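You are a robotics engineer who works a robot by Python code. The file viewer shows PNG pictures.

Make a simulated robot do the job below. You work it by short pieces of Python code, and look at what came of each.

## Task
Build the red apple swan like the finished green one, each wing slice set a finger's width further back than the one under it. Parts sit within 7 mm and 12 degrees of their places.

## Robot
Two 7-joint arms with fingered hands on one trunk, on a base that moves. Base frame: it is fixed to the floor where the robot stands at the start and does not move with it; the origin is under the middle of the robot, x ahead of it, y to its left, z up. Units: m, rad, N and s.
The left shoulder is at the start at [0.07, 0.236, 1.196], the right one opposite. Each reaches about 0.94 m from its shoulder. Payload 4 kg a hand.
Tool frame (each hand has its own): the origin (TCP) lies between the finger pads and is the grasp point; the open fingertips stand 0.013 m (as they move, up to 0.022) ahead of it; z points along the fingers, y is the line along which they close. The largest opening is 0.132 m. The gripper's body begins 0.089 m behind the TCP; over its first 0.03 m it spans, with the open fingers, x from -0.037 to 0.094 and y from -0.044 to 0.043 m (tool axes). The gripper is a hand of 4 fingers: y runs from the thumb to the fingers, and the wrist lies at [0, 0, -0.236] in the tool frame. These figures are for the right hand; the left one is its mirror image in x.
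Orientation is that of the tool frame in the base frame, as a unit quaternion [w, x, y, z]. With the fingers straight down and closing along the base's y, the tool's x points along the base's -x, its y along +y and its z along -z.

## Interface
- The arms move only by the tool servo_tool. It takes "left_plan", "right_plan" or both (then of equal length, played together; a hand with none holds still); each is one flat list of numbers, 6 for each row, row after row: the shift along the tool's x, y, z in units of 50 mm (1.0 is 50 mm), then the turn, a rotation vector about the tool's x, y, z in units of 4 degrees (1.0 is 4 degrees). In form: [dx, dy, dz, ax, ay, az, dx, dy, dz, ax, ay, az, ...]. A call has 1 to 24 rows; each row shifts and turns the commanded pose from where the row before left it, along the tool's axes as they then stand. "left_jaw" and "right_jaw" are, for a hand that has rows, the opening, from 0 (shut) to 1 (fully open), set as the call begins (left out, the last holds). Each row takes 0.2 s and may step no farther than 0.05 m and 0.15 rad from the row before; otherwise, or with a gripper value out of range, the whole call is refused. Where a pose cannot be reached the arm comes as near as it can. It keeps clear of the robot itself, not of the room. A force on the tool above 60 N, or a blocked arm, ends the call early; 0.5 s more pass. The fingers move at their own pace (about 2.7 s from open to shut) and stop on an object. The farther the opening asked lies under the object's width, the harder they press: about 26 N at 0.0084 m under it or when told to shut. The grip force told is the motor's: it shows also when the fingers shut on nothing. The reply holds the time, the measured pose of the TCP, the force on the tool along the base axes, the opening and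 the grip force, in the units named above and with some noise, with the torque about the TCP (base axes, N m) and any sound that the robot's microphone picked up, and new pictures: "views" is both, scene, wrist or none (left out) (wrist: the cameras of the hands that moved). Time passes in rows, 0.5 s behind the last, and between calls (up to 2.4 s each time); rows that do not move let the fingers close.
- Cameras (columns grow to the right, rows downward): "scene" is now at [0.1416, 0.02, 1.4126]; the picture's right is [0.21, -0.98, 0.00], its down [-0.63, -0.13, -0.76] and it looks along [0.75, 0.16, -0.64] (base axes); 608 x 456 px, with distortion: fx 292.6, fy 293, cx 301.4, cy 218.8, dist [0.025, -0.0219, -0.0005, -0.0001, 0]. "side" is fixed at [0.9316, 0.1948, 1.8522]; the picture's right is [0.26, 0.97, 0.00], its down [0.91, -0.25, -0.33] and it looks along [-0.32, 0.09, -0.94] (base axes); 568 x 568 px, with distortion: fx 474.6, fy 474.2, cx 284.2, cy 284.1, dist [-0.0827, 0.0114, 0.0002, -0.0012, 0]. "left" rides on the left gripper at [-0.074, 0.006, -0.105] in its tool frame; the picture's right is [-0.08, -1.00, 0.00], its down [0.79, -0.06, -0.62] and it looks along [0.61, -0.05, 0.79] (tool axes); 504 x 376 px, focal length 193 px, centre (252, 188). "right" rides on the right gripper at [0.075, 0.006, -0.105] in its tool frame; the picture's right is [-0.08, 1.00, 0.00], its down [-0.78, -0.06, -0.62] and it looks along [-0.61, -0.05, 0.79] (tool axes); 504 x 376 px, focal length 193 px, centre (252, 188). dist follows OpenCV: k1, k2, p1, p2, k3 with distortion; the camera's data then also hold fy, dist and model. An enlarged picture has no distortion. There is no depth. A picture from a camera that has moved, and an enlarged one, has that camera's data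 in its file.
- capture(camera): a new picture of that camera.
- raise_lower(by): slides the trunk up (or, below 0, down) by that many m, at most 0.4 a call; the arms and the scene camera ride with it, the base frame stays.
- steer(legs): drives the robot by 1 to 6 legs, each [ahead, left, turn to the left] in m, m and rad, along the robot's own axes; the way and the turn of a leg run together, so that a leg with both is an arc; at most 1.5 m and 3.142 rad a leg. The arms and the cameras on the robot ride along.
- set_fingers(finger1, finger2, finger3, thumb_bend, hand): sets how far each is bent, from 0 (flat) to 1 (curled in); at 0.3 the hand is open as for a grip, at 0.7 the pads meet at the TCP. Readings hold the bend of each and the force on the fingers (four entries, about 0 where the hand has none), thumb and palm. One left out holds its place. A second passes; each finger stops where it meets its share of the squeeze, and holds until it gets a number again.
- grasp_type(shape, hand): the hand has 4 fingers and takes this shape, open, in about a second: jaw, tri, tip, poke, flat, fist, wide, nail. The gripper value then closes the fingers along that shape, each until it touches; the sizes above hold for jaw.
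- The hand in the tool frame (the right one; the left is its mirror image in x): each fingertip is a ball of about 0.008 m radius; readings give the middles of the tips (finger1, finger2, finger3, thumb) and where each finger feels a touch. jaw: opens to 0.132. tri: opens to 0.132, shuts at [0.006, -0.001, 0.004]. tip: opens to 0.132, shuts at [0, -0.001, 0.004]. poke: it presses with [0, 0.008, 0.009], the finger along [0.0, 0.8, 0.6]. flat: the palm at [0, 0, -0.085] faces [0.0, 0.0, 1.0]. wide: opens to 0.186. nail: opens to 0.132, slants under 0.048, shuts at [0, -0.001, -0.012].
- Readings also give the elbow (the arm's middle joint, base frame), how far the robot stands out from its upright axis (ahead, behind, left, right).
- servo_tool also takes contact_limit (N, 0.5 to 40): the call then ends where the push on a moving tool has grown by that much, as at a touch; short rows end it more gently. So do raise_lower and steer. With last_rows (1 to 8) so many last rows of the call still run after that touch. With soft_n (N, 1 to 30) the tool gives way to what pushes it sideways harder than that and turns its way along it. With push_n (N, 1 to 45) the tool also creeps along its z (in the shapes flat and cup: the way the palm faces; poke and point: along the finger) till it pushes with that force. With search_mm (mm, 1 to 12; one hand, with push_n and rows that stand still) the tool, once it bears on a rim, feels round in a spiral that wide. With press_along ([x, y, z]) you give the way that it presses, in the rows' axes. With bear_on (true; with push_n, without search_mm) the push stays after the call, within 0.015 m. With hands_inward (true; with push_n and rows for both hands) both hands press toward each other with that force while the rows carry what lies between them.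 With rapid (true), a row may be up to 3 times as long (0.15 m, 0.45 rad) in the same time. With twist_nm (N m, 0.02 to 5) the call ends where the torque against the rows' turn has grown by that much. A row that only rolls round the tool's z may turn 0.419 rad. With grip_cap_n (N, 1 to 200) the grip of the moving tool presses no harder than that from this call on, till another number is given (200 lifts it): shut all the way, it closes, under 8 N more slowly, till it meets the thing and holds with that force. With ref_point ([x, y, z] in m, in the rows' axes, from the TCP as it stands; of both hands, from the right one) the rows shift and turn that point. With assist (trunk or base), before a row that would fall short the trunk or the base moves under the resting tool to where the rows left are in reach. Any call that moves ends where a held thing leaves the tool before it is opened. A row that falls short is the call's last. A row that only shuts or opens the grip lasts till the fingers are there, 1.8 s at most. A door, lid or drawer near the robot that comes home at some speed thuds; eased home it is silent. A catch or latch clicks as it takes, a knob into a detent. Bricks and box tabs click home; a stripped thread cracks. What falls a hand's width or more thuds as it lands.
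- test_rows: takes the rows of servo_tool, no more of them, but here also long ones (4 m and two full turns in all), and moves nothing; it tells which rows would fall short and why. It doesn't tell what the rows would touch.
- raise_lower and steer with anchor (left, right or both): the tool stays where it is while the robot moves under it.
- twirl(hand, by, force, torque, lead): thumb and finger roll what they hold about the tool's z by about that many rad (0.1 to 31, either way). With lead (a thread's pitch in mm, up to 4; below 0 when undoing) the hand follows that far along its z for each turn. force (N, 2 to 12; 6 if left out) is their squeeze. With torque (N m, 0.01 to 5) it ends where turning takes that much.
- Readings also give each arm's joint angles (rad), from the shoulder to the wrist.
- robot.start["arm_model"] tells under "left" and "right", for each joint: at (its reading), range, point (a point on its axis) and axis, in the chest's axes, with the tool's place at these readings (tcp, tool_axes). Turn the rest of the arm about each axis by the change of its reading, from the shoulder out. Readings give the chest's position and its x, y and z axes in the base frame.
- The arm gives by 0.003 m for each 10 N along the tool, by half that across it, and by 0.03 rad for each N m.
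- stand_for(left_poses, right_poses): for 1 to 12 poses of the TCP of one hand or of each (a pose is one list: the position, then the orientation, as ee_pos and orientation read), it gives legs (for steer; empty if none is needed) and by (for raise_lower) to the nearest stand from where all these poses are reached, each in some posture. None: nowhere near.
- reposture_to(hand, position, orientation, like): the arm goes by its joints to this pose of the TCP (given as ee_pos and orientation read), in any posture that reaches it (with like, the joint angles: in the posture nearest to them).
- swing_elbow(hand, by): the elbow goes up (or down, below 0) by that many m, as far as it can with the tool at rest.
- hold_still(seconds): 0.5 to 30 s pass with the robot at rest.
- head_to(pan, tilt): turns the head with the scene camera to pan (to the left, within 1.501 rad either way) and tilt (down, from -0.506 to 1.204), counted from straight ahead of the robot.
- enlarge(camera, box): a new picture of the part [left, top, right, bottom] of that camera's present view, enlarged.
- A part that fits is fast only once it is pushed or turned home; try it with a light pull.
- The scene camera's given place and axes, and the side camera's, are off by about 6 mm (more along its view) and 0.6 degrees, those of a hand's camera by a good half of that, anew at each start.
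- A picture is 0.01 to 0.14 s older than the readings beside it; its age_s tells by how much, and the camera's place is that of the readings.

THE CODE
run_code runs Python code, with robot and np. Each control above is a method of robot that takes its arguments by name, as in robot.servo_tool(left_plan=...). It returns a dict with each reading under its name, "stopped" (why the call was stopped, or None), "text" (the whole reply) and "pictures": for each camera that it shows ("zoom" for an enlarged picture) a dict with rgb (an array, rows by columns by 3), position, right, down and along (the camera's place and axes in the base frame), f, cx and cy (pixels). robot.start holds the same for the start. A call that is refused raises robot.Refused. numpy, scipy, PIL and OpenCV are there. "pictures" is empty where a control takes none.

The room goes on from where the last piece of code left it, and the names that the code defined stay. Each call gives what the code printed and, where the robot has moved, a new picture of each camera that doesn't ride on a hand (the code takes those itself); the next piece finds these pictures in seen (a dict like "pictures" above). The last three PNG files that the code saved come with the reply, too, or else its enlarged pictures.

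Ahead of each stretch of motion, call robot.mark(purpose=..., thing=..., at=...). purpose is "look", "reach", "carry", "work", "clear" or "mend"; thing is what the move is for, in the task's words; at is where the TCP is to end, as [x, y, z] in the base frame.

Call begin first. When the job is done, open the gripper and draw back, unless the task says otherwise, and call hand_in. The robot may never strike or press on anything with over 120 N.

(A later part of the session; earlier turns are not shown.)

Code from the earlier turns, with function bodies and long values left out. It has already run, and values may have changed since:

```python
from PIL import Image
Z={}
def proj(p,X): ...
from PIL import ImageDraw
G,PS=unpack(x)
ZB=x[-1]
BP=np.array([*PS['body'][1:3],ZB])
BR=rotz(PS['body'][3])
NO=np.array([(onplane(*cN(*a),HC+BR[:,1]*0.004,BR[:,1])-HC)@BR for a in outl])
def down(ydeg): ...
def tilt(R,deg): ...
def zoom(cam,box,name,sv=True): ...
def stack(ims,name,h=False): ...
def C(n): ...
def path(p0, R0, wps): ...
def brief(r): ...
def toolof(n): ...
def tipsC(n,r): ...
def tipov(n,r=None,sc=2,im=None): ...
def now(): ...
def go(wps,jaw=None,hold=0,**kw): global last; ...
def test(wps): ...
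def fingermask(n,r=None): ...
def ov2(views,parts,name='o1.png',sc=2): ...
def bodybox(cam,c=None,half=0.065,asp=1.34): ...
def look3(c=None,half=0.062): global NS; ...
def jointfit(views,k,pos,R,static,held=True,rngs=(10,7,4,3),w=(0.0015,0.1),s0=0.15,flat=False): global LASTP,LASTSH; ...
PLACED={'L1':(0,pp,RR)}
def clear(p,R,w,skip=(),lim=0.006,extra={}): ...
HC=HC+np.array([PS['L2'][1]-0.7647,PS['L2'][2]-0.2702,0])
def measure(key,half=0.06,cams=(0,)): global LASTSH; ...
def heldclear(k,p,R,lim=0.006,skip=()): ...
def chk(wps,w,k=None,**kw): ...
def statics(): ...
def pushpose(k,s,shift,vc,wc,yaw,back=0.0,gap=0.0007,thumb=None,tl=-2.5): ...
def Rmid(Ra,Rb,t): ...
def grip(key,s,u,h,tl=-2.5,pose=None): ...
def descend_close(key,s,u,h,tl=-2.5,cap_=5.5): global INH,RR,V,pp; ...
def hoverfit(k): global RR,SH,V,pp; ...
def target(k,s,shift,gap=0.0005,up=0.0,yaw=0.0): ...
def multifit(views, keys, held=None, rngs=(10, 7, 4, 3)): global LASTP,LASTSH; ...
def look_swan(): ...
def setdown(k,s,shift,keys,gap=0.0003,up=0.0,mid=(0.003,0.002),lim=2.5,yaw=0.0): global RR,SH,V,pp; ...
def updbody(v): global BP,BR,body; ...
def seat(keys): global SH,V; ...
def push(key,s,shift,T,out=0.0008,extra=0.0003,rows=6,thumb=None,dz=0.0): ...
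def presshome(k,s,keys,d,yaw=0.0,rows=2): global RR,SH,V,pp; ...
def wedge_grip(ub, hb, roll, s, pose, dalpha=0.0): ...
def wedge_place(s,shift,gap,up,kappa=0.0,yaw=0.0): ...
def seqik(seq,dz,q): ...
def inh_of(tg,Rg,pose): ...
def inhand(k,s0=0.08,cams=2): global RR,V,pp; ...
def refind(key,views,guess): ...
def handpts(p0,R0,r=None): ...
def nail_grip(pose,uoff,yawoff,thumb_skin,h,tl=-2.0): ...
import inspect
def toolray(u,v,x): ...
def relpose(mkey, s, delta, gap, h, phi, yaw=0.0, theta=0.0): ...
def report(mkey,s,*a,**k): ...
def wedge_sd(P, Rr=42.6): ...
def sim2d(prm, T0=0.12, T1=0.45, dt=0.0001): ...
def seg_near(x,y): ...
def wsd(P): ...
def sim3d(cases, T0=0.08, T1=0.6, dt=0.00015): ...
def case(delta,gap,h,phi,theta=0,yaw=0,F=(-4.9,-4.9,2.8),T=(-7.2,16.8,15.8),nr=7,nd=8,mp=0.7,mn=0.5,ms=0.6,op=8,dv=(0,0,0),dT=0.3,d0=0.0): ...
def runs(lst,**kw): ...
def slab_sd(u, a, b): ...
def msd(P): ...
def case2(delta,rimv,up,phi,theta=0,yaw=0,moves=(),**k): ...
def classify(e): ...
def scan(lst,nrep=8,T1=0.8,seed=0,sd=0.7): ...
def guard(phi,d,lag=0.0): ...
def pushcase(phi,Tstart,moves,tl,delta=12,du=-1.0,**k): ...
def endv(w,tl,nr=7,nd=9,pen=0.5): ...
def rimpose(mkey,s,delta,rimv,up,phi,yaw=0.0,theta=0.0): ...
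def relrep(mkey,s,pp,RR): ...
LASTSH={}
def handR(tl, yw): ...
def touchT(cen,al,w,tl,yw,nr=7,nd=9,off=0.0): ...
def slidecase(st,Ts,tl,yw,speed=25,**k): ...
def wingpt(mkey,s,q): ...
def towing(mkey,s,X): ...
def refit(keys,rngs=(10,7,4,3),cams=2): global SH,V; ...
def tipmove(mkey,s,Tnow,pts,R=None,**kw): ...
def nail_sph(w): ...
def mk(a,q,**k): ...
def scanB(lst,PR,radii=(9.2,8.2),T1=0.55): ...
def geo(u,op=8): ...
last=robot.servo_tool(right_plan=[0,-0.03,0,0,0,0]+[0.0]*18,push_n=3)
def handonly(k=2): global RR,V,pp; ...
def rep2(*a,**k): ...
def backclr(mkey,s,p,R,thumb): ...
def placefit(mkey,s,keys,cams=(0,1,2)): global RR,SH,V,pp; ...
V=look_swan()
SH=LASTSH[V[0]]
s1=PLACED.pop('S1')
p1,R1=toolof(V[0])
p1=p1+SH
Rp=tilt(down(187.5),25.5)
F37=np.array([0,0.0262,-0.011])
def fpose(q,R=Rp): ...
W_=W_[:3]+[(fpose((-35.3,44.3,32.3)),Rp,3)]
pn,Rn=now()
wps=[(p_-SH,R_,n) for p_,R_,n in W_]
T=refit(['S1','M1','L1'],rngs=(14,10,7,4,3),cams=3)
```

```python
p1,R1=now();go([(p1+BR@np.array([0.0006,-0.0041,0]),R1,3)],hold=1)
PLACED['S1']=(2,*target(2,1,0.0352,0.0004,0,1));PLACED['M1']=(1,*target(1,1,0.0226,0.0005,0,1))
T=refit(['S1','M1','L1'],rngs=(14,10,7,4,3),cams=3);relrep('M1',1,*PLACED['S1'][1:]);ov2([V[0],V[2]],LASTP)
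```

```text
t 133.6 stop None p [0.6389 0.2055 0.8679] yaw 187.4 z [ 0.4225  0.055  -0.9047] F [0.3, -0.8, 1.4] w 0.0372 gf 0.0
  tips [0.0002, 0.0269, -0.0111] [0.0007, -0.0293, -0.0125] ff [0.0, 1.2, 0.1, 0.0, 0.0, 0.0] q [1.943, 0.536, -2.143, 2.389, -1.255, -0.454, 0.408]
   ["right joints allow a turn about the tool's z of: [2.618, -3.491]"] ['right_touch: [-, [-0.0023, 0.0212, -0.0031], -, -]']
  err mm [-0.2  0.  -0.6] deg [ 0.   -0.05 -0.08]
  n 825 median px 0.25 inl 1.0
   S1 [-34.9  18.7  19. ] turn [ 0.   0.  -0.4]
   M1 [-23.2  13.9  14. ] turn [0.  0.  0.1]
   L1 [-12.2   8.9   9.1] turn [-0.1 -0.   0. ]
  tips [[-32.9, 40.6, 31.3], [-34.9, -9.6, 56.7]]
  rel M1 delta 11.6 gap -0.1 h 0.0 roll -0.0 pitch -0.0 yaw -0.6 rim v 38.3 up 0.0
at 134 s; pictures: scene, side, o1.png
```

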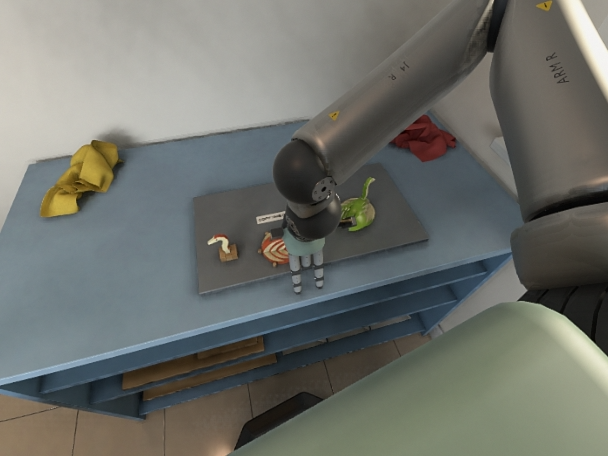

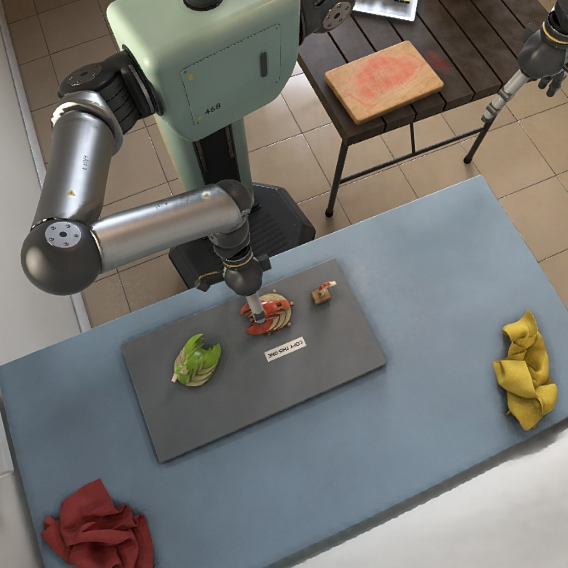

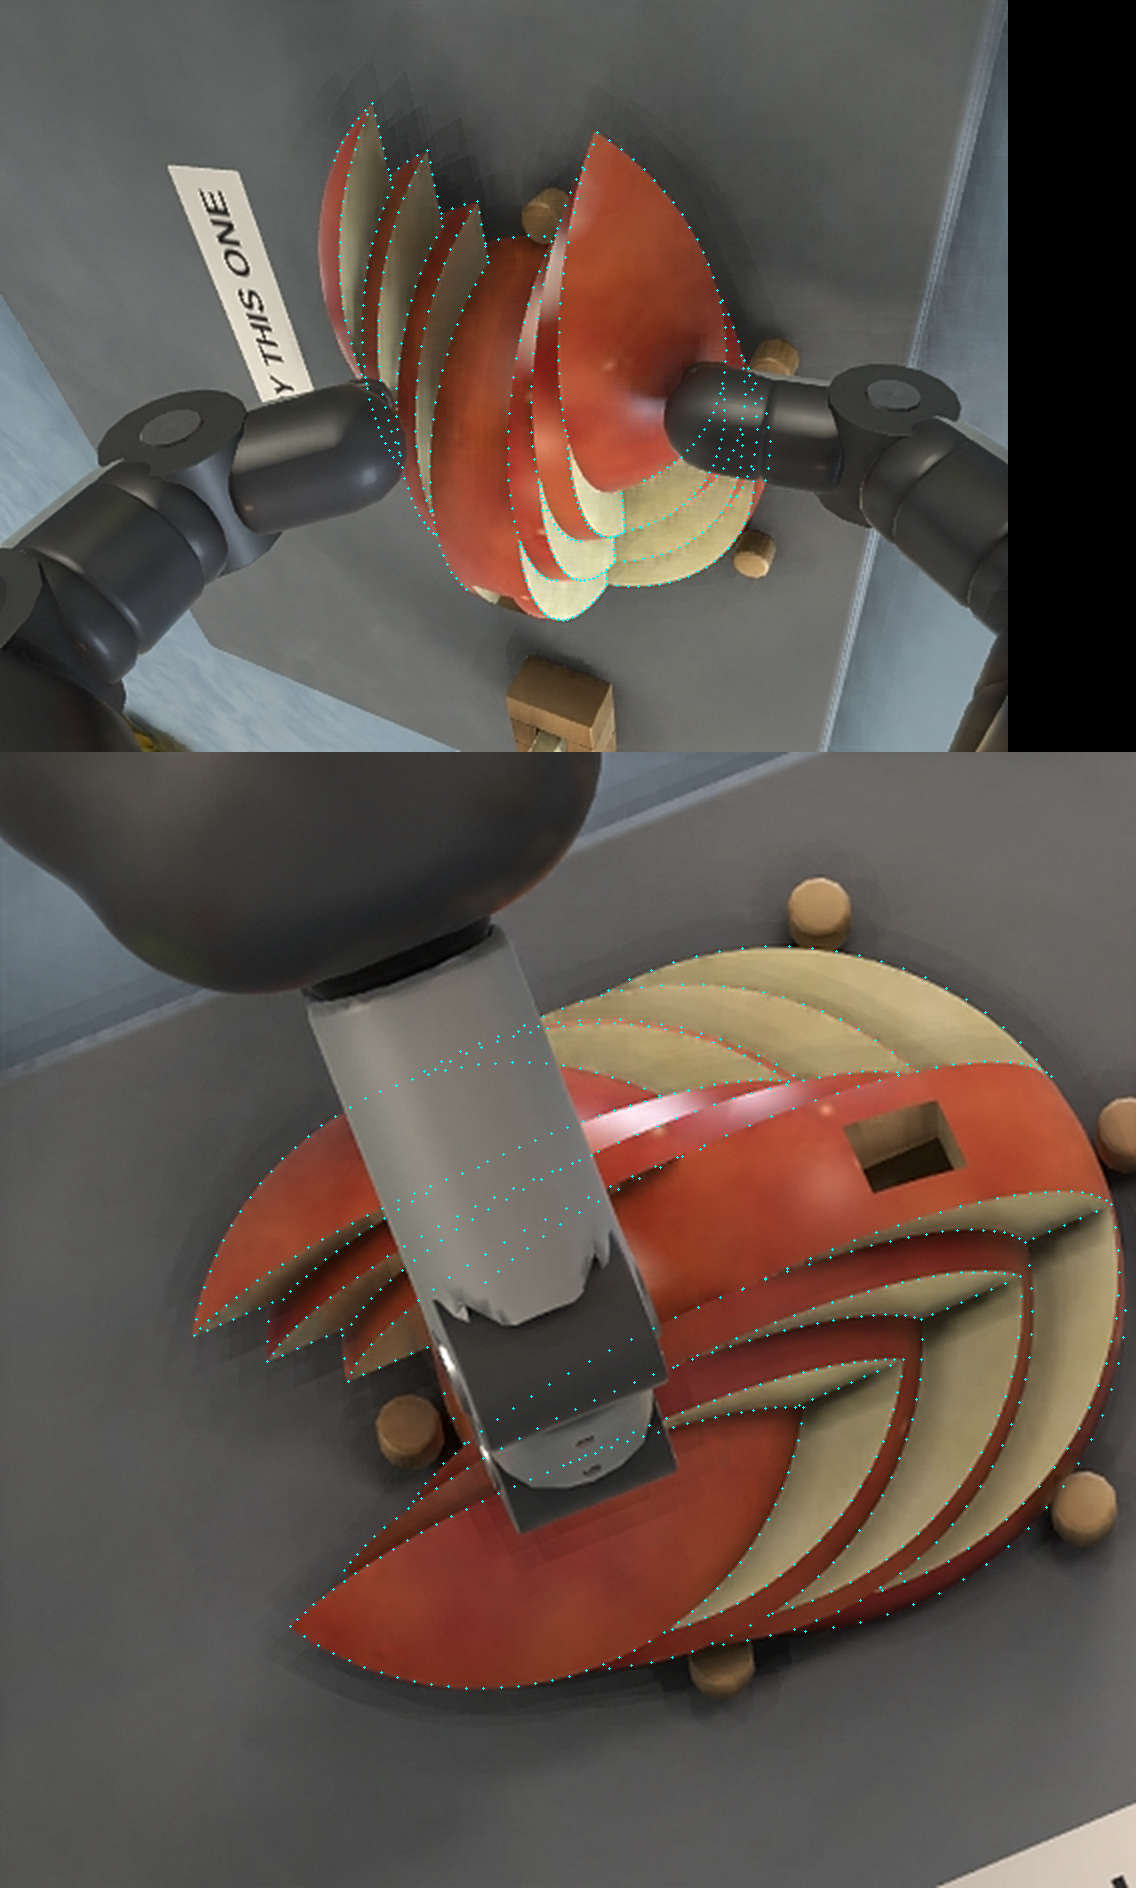

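```python
print(HC,NO.shape);print((NO[::max(1,len(NO)//40)]*1000).round(1).tolist())
ims=[]
for cam,nm in(('scene','c_nk'),('side','s_nk')):
    zoom(cam,bodybox(cam,HC+[0,0.01,0.04],0.06),nm,False);im=Image.fromarray(Z[nm]['rgb']);im=im.resize((im.width*2,im.height*2),Image.LANCZOS);dr=ImageDraw.Draw(im)
    for x,y in proj(C(nm),HC+NO@BR.T)*2: dr.ellipse([x-1,y-1,x+1,y+1],fill='cyan')
    ims.append(im)
stack(ims,'nk.png')
```

```text
[0.6399 0.3539 0.8356] (23, 3)
[[5.1, 4.0, 15.3], [5.1, 4.0, 21.4], [7.6, 4.0, 29.7], [7.6, 4.0, 38.3], [2.0, 4.0, 55.8], [1.8, 4.0, 61.0], [4.2, 4.0, 65.4], [6.8, 4.0, 66.8], [11.9, 4.0, 64.3], [29.6, 4.0, 58.6], [30.6, 4.0, 61.6], [18.6, 4.0, 71.1], [15.6, 4.0, 74.7], [9.5, 4.0, 76.8], [3.6, 4.0, 75.6], [-2.0, 4.0, 73.3], [-5.7, 4.0, 68.3], [-8.0, 4.0, 63.3], [-8.0, 4.0, 53.0], [-2.4, 4.0, 37.8], [-2.6, 4.0, 28.6], [-5.1, 4.0, 23.4], [-4.9, 4.0, 15.9]]
at 134 s; pictures: none, as the robot has not moved
```

```python
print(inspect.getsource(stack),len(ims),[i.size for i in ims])
ims[0].save('neck_a1.png');ims[1].save('neck_a2.png')
```

```text
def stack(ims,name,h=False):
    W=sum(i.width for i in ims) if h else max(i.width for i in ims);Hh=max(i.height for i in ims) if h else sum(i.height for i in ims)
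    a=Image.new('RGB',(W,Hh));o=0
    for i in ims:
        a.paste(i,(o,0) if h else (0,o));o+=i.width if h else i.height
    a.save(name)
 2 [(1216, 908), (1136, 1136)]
at 134 s; pictures: neck_a1.png, neck_a2.png
```

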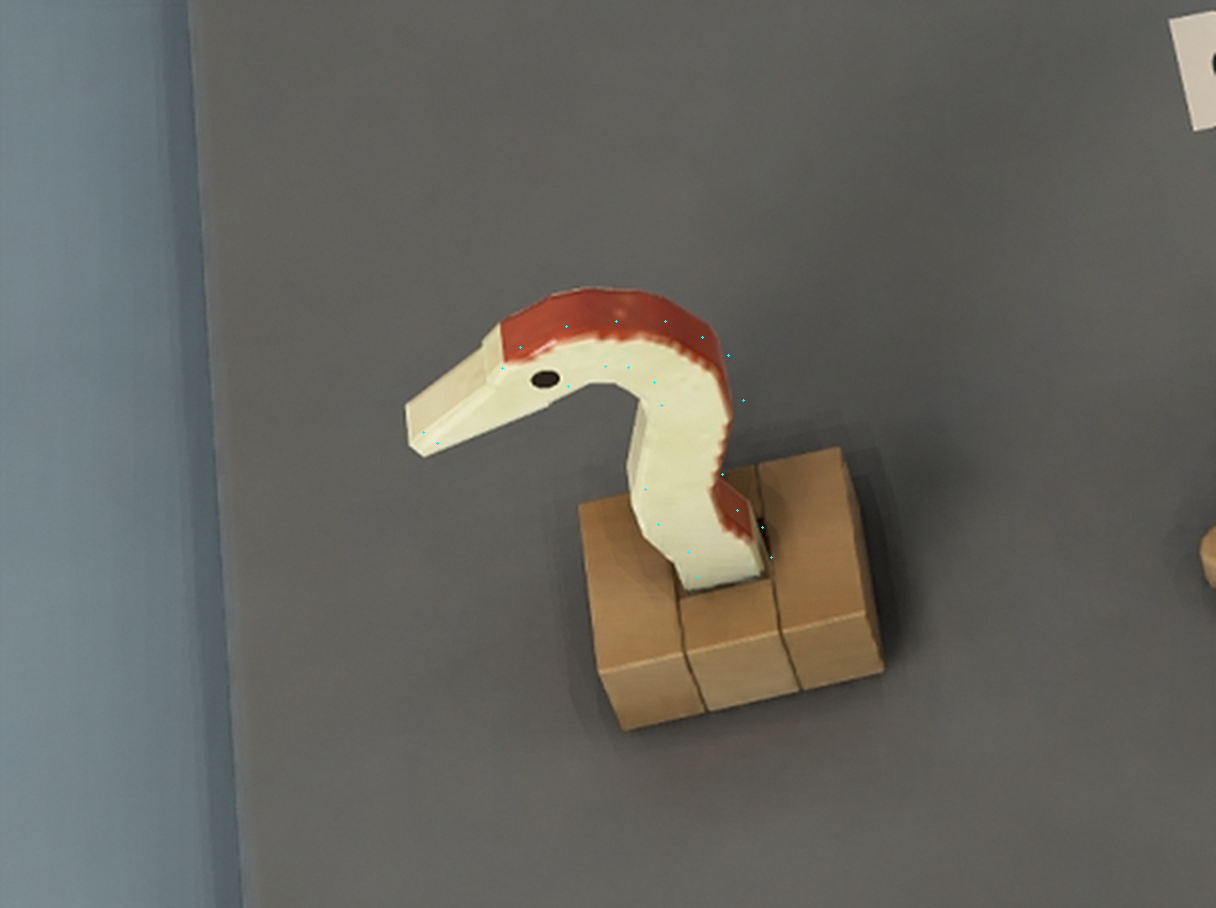

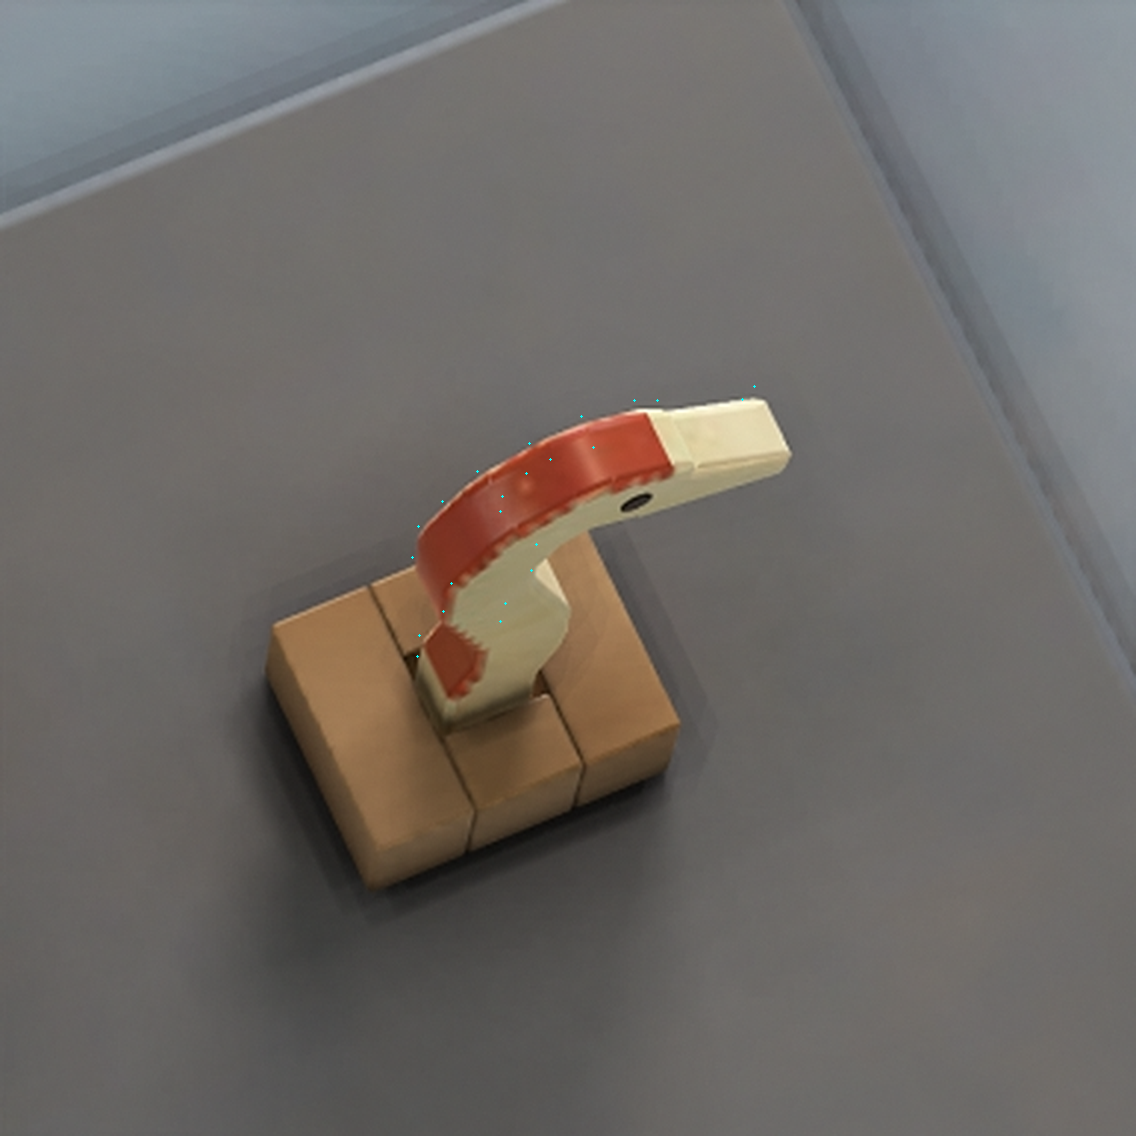

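```python
yawB=np.degrees(np.arctan2(BR[1,0],BR[0,0]));Rn=down(yawB+90);MID=np.array([0,-0.002,-0.0118])
pn=HC+BR@np.array([0.002,0,0.041])-Rn@MID
p1,R1=now();print(pn,yawB)
wps=[(p1+BR@np.array([0,0.004,0.010]),R1,1),(BP+BR@np.array([-0.008,0.008,0.056]),Rmid(R1,Rn,0.55),2),(BP+BR@np.array([0.06,0.004,0.052]),Rn,3),(pn,Rn,4)]
chk(wps,0.037,lim=0.02);test(wps)
```

```text
[0.6376 0.3555 0.8648] 98.98094044227867
  clearance {'body': ('tnail', 18.2, 0), 'L1': ('tnail', 18.9, 0), 'L2': ('tnail', 15.2, 0), 'M1': ('fnail', 14.4, 0), 'M2': ('tnail', 16.1, 0), 'S1': ('fnail', 7.9, 0), 'board': ('s1tip', -2.3, 0), 'neck': ('ftip', 11.6, 9)}
every row is in reach
right fingertips at the last pose, as now bent (base frame): [[0.54, 0.317, 0.877], [0.611, 0.351, 0.876], [0.533, 0.362, 0.877], [0.666, 0.36, 0.877]]
at 134 s; pictures: scene, side
```

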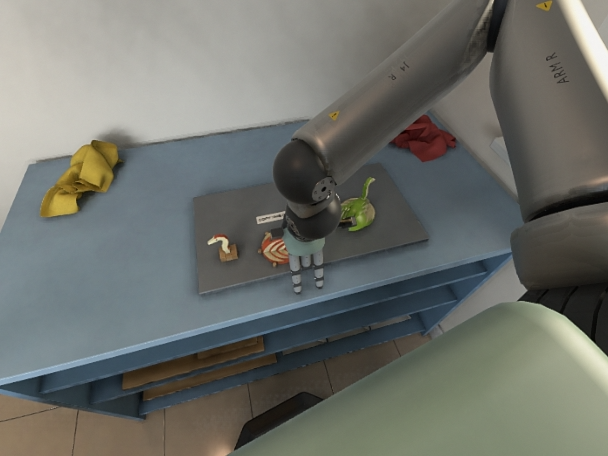

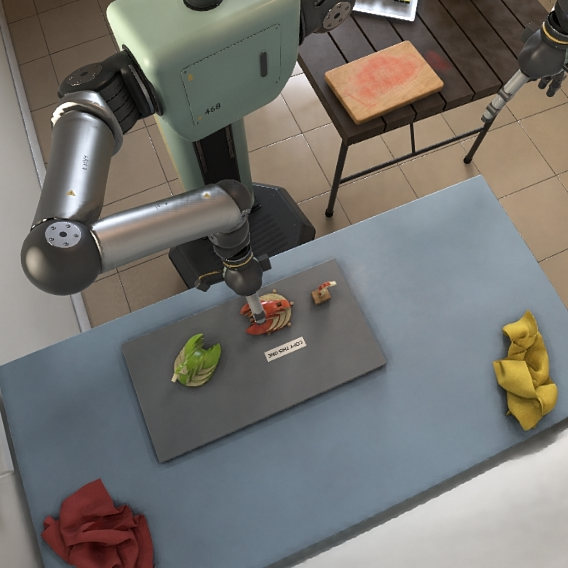

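```python
robot.mark(purpose='reach',thing='red neck',at=[float(x) for x in pn.round(3)])
go(wps)
V=look3(HC+[0,0.005,0.04],0.055)
def neckov(n,pos,R,sc=2,extra=None):
    im=Image.fromarray(Z[n]['rgb']);im=im.resize((im.width*sc,im.height*sc),Image.LANCZOS);dr=ImageDraw.Draw(im)
    for s,col in((1,'cyan'),(-1,'yellow')):
        for x,y in proj(C(n),pos+(NO*[1,s,1])@R.T)*sc: dr.ellipse([x-1.5,y-1.5,x+1.5,y+1.5],fill=col)
    return im
tipov(V[0],im=neckov(V[0],HC,BR)).save('n1.png');neckov(V[1],HC,BR).save('n2.png')
print(((tipsC(V[0],last)[[1,3]]-HC)@BR*1000).round(1))
```

```text
t 136.0 stop None p [0.6378 0.3546 0.8648] yaw 188.8 z [ 0.0015 -0.0013 -1.    ] F [-0.8, 0.1, 0.0] w 0.0377 gf 0.0
  tips [0.0002, 0.0269, -0.0111] [0.0007, -0.0293, -0.0125] ff [0.1, 0.0, 0.0, 0.0, 0.0, 0.1] q [1.862, 0.222, -1.997, 1.751, -1.168, 0.211, 0.103]
   ["right joints allow a turn about the tool's z of: [2.967, -3.316]"] []
  err mm [ 1.9 -0.9  1. ] deg [-0.06 -0.27 -0.2 ]
[[  0.7  27.3  41.2]
 [  0.  -28.9  42.8]]
at 136 s; pictures: scene, side, n1.png, n2.png
```

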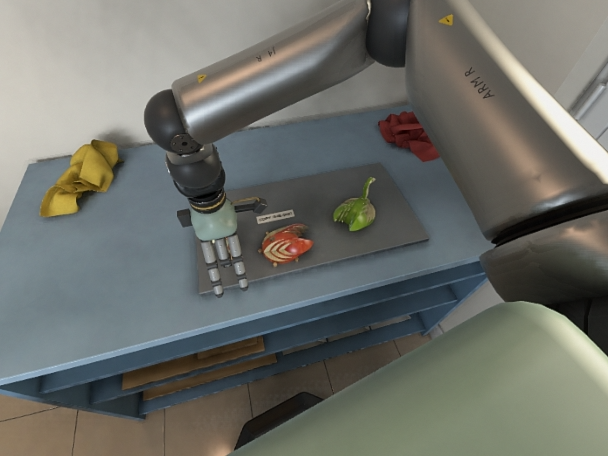

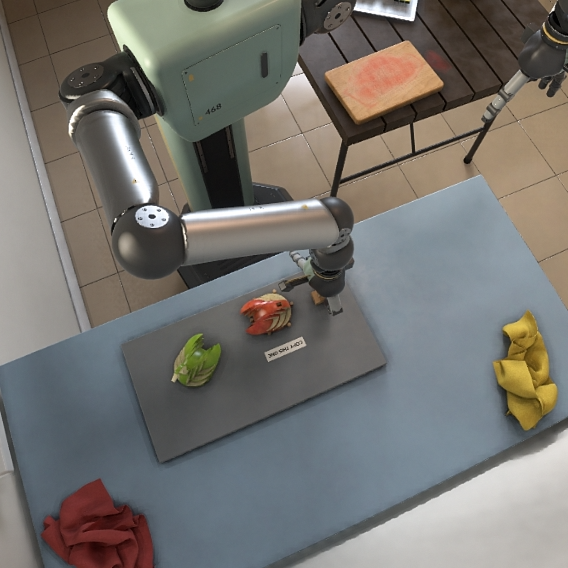

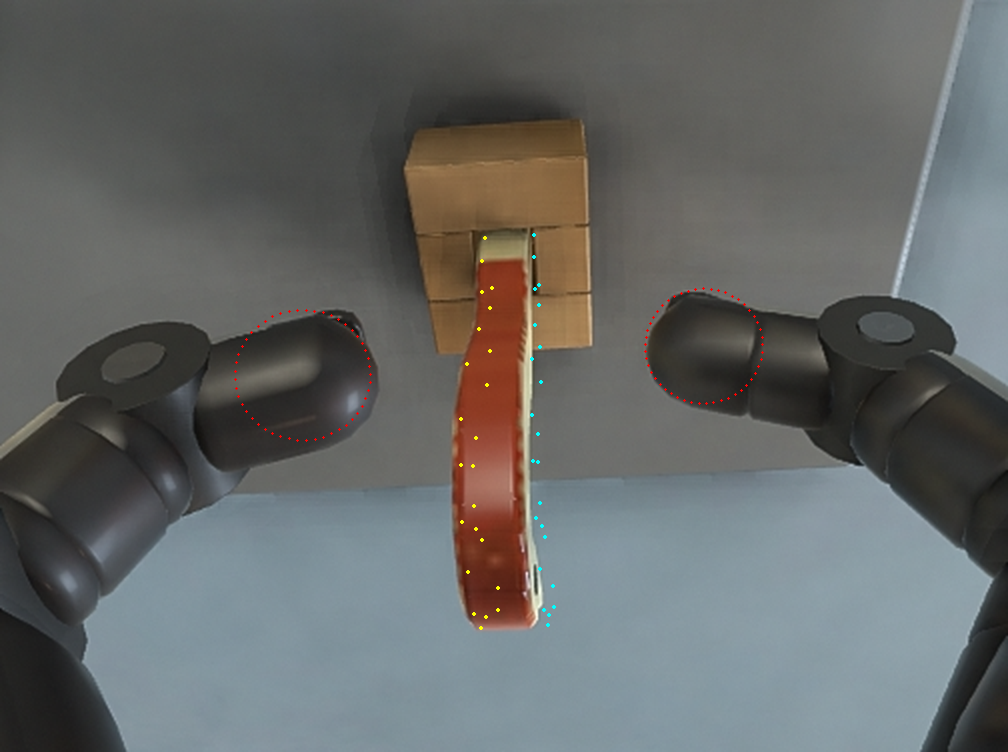

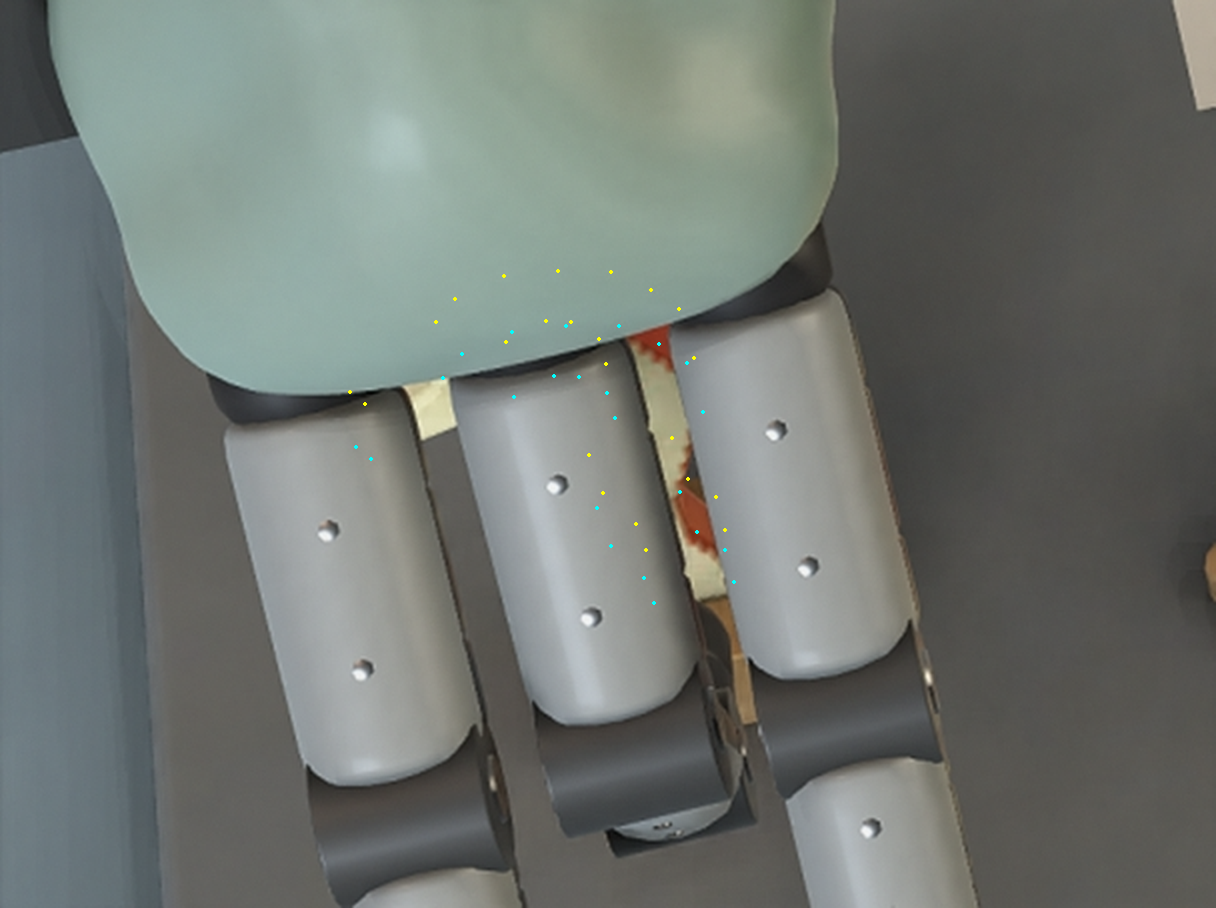

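```python
V_pre=list(V)
last=robot.servo_tool(right_plan=[-0.024,0,0,0,0,0]+[0.0]*6*5,right_jaw=0.0,grip_cap_n=5);brief(last)
V=look3(HC+[0,0.005,0.04],0.055)
tipov(V[0],im=neckov(V[0],HC,BR)).save('n1.png')
print(((tipsC(V[0],last)[[1,3]]-HC)@BR*1000).round(1),last['right_fingertips'])
```

```text
t 137.6 stop None p [0.6372 0.3561 0.865 ] yaw 188.8 z [ 0.0013  0.0015 -1.    ] F [-0.2, 0.6, 1.0] w 0.0052 gf 2.2
  tips [-0.0001, 0.0081, -0.0106] [0.0006, -0.015, -0.0119] ff [0.0, 1.4, 0.0, 0.0, 1.3, 0.1] q [1.862, 0.22, -1.995, 1.749, -1.168, 0.213, 0.105]
   ["right joints allow a turn about the tool's z of: [2.967, -3.316]"] ['right_touch: [-, [0.0001, 0.0014, -0.0104], -, [-0.0004, -0.0063, -0.0122]]']
[[  1.8   8.8  39.7]
 [  1.  -14.3  41.1]] [[0.0238, 0.1019, -0.0124], [-0.0001, 0.0081, -0.0106], [-0.0236, 0.1014, -0.0121], [0.0006, -0.015, -0.0119]]
at 138 s; pictures: scene, side, n1.png
```

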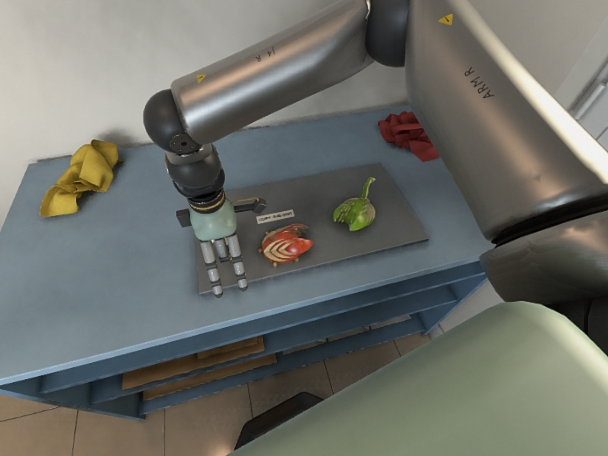

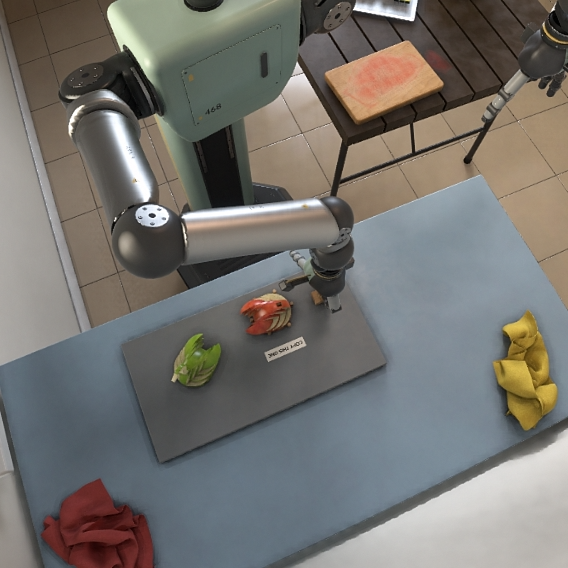

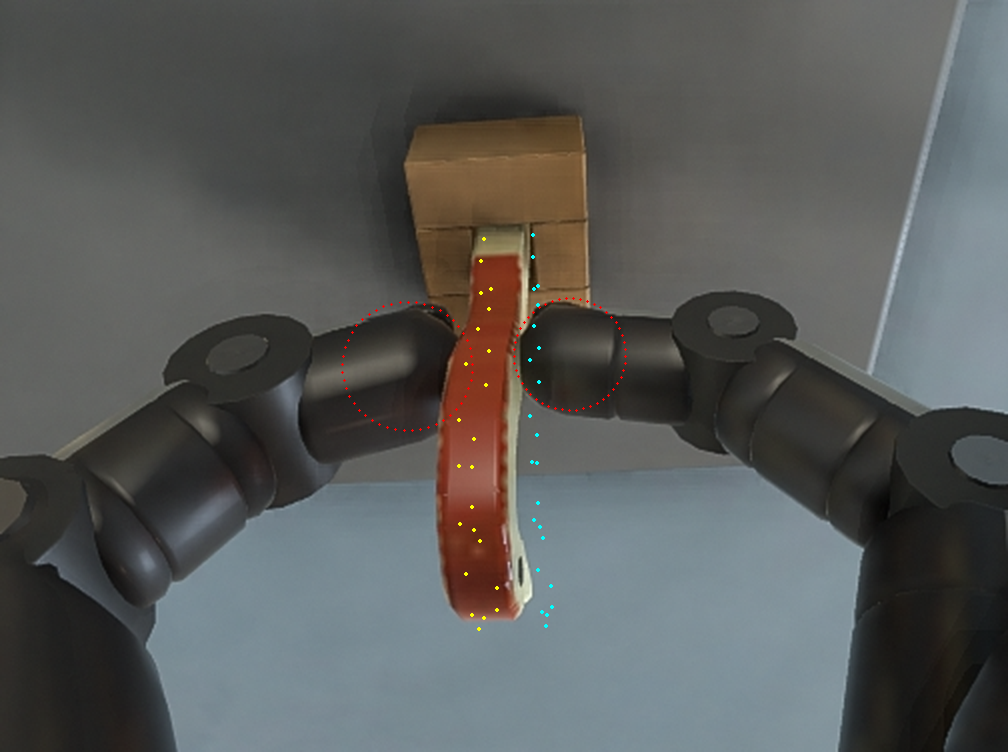

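```python
p1,R1=now()
zoom('side',bodybox('side',BP+BR@np.array([-0.025,0,0.022]),0.068),'s_b1',False);fingermask('s_b1');updbody('s_b1');print(BP,np.degrees(PS['body'][3]))
foot0=HC+BR@np.array([0,-0.001,0]);sock=BP+BR@np.array([0.0178,0,0.049]);d=sock-foot0;print(d)
yv=BR[:,1]
wps=[(p1+yv*0.0007,R1,1),(p1+yv*0.0008+[0,0,0.022],R1,3),(p1+d*[0.25,0.25,0]+[0,0,0.047],R1,2),(p1+d*[0.8,0.8,0]+[0,0,0.053],R1,3),(p1+d,R1,2)]
chk(wps,0.007,lim=0.02,skip=('neck',))
robot.mark(purpose='carry',thing='red neck',at=[float(x) for x in (p1+d-[0,0,0.028]).round(3)])
go(wps)
V=look3(BP+BR@np.array([0.0178,0,0.06]),0.045)
for i in range(3): Image.fromarray(Z[V[i]]['rgb']).resize((Z[V[i]]['rgb'].shape[1]*2,Z[V[i]]['rgb'].shape[0]*2),Image.LANCZOS).save(f'm{i}.png')
```

```text
n 86 median px 0.15 inl 0.99
  body moved [ 0.07 -0.1   0.21]
[0.6471 0.2394 0.8356] 99.18724812820743
[ 0.0034 -0.0971  0.049 ]
  clearance {}
t 140.3 stop None p [0.64   0.2604 0.9149] yaw 188.9 z [ 0.0026  0.003  -1.    ] F [-0.1, -0.3, -0.5] w 0.0038 gf 5.3
  tips [0.0001, 0.0071, -0.011] [0.0003, -0.0152, -0.0129] ff [0.0, 3.7, 0.1, 0.0, 3.7, 0.0] q [1.986, 0.504, -1.986, 2.009, -1.23, 0.236, 0.061]
   ["right joints allow a turn about the tool's z of: [2.967, -3.142]"] ['right_touch: [-, [0.0001, 0.0008, -0.0112], -, [0.0004, -0.0071, -0.0129]]']
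  err mm [0.3 1.4 2. ] deg [ 0.13  0.12 -0.07]
at 140 s; pictures: scene, side, m0.png, m1.png, m2.png
```

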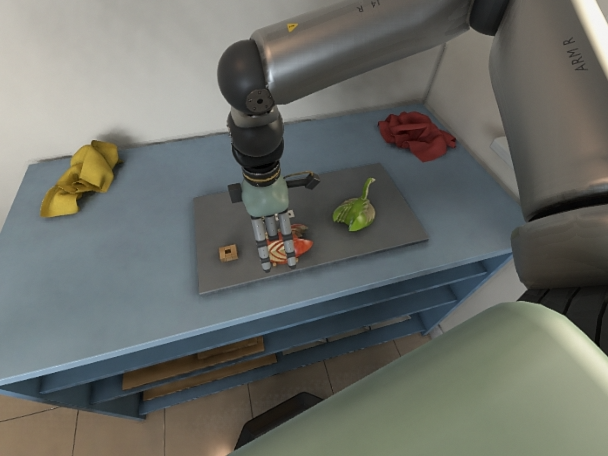

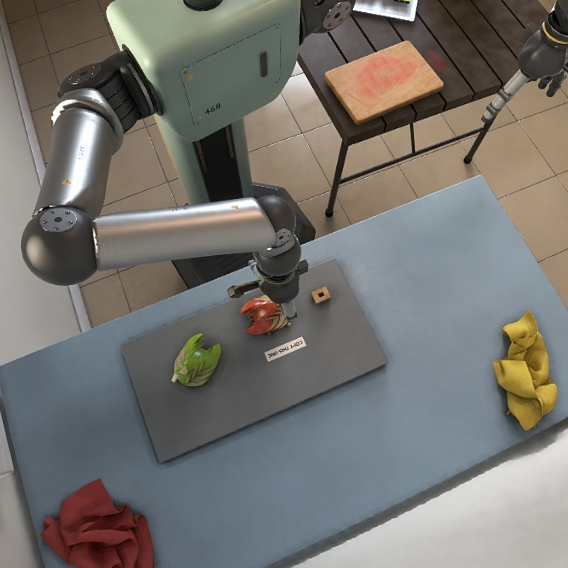

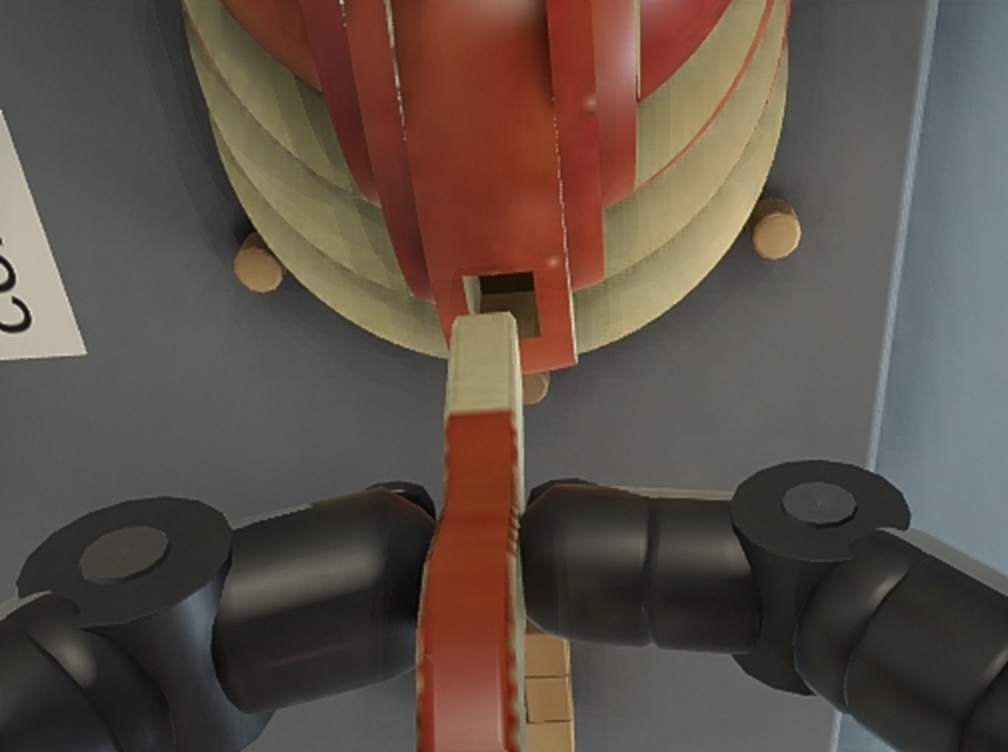

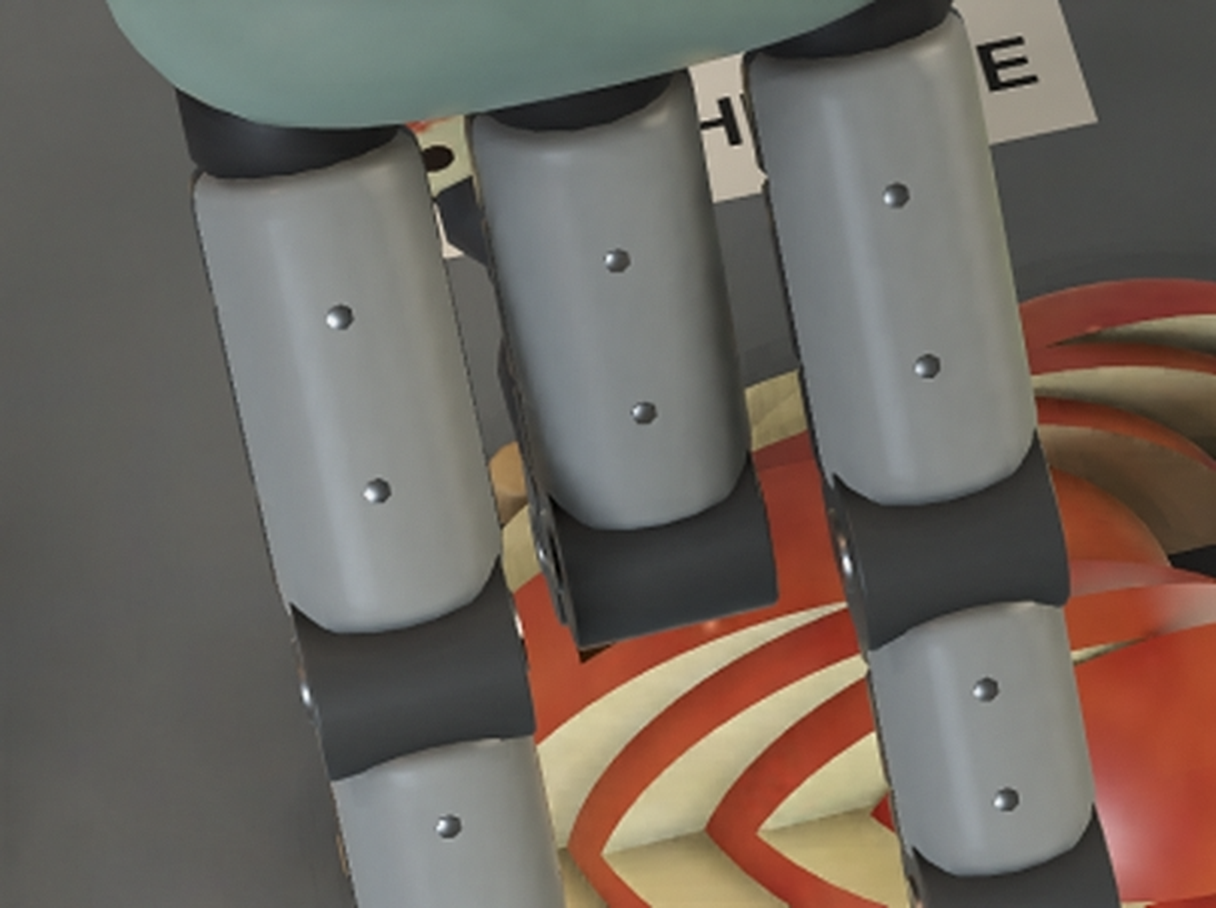

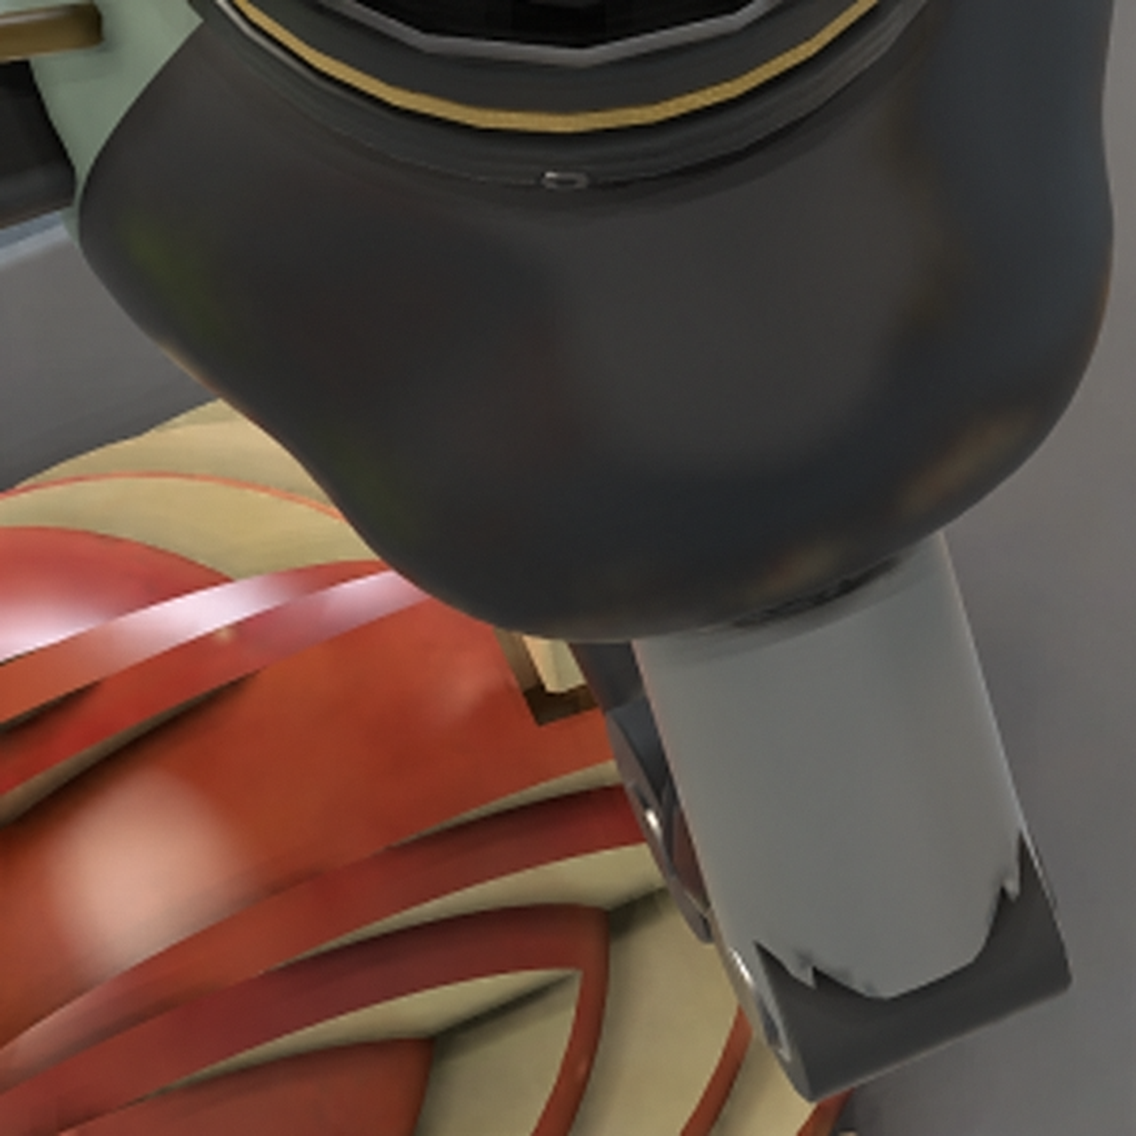

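```python
def sockviews():
    global V,SHS,VS
    V=look_swan();multifit([V[0],V[2]],['S1','S2']);SHS=dict(LASTSH)
    c=BP+BR@np.array([0.015,0,0.046]);VS=[]
    for cam,v,h in(('right',V[0],0.02),('side',V[2],0.018)):
        nm=v[:-2]+'_k';zoom(cam,bodybox(cam,c,h),nm,False);VS.append(nm)
    return VS
def CS(n):
    p=C(n);p['position']=p['position']+SHS[n[:-2]+'_a'];return p
SK=np.array([[u,v,np.sqrt(42.9**2-u*u-v*v)] for u,v in((11.8,4.6),(11.8,-4.6),(23.8,-4.6),(23.8,4.6))])/1000
VS=sockviews()
def sockov(n,pts=(),sc=2):
    im=Image.fromarray((np.clip((Z[n]['rgb']/255.)**0.8*1.1,0,1)*255).astype('uint8'));im=im.resize((im.width*sc,im.height*sc),Image.LANCZOS);dr=ImageDraw.Draw(im)
    for x,y in proj(CS(n),BP+SK@BR.T)*sc: dr.ellipse([x-2,y-2,x+2,y+2],fill='cyan')
    if len(pts):
        for x,y in proj(CS(n),BP+np.array(pts)/1000@BR.T)*sc: dr.ellipse([x-2,y-2,x+2,y+2],fill='blue')
    return im
sockov(VS[0]).save('k0.png');sockov(VS[1]).save('k1.png');print(SHS,[Z[n]['f'] for n in VS])
p1,R1=toolof(V[0]);print(((p1+SHS[V[0]]+R1@MID-BP)@BR*1000).round(1))
```

```text
n 754 median px 0.17 inl 0.99
   S1 [-35.   19.4  19. ] turn [0.  0.  0.9]
   S2 [-38.1 -19.1  19. ] turn [ 0.   0.  -0.4]
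{'r70_a': array([-0.0009, -0.0008, -0.0009]), 's70_a': array([-0.0002, -0.0002, -0.0012])} [1351.5, 7071.6]
[20.1  0.2 91. ]
at 140 s; pictures: k0.png, k1.png
```

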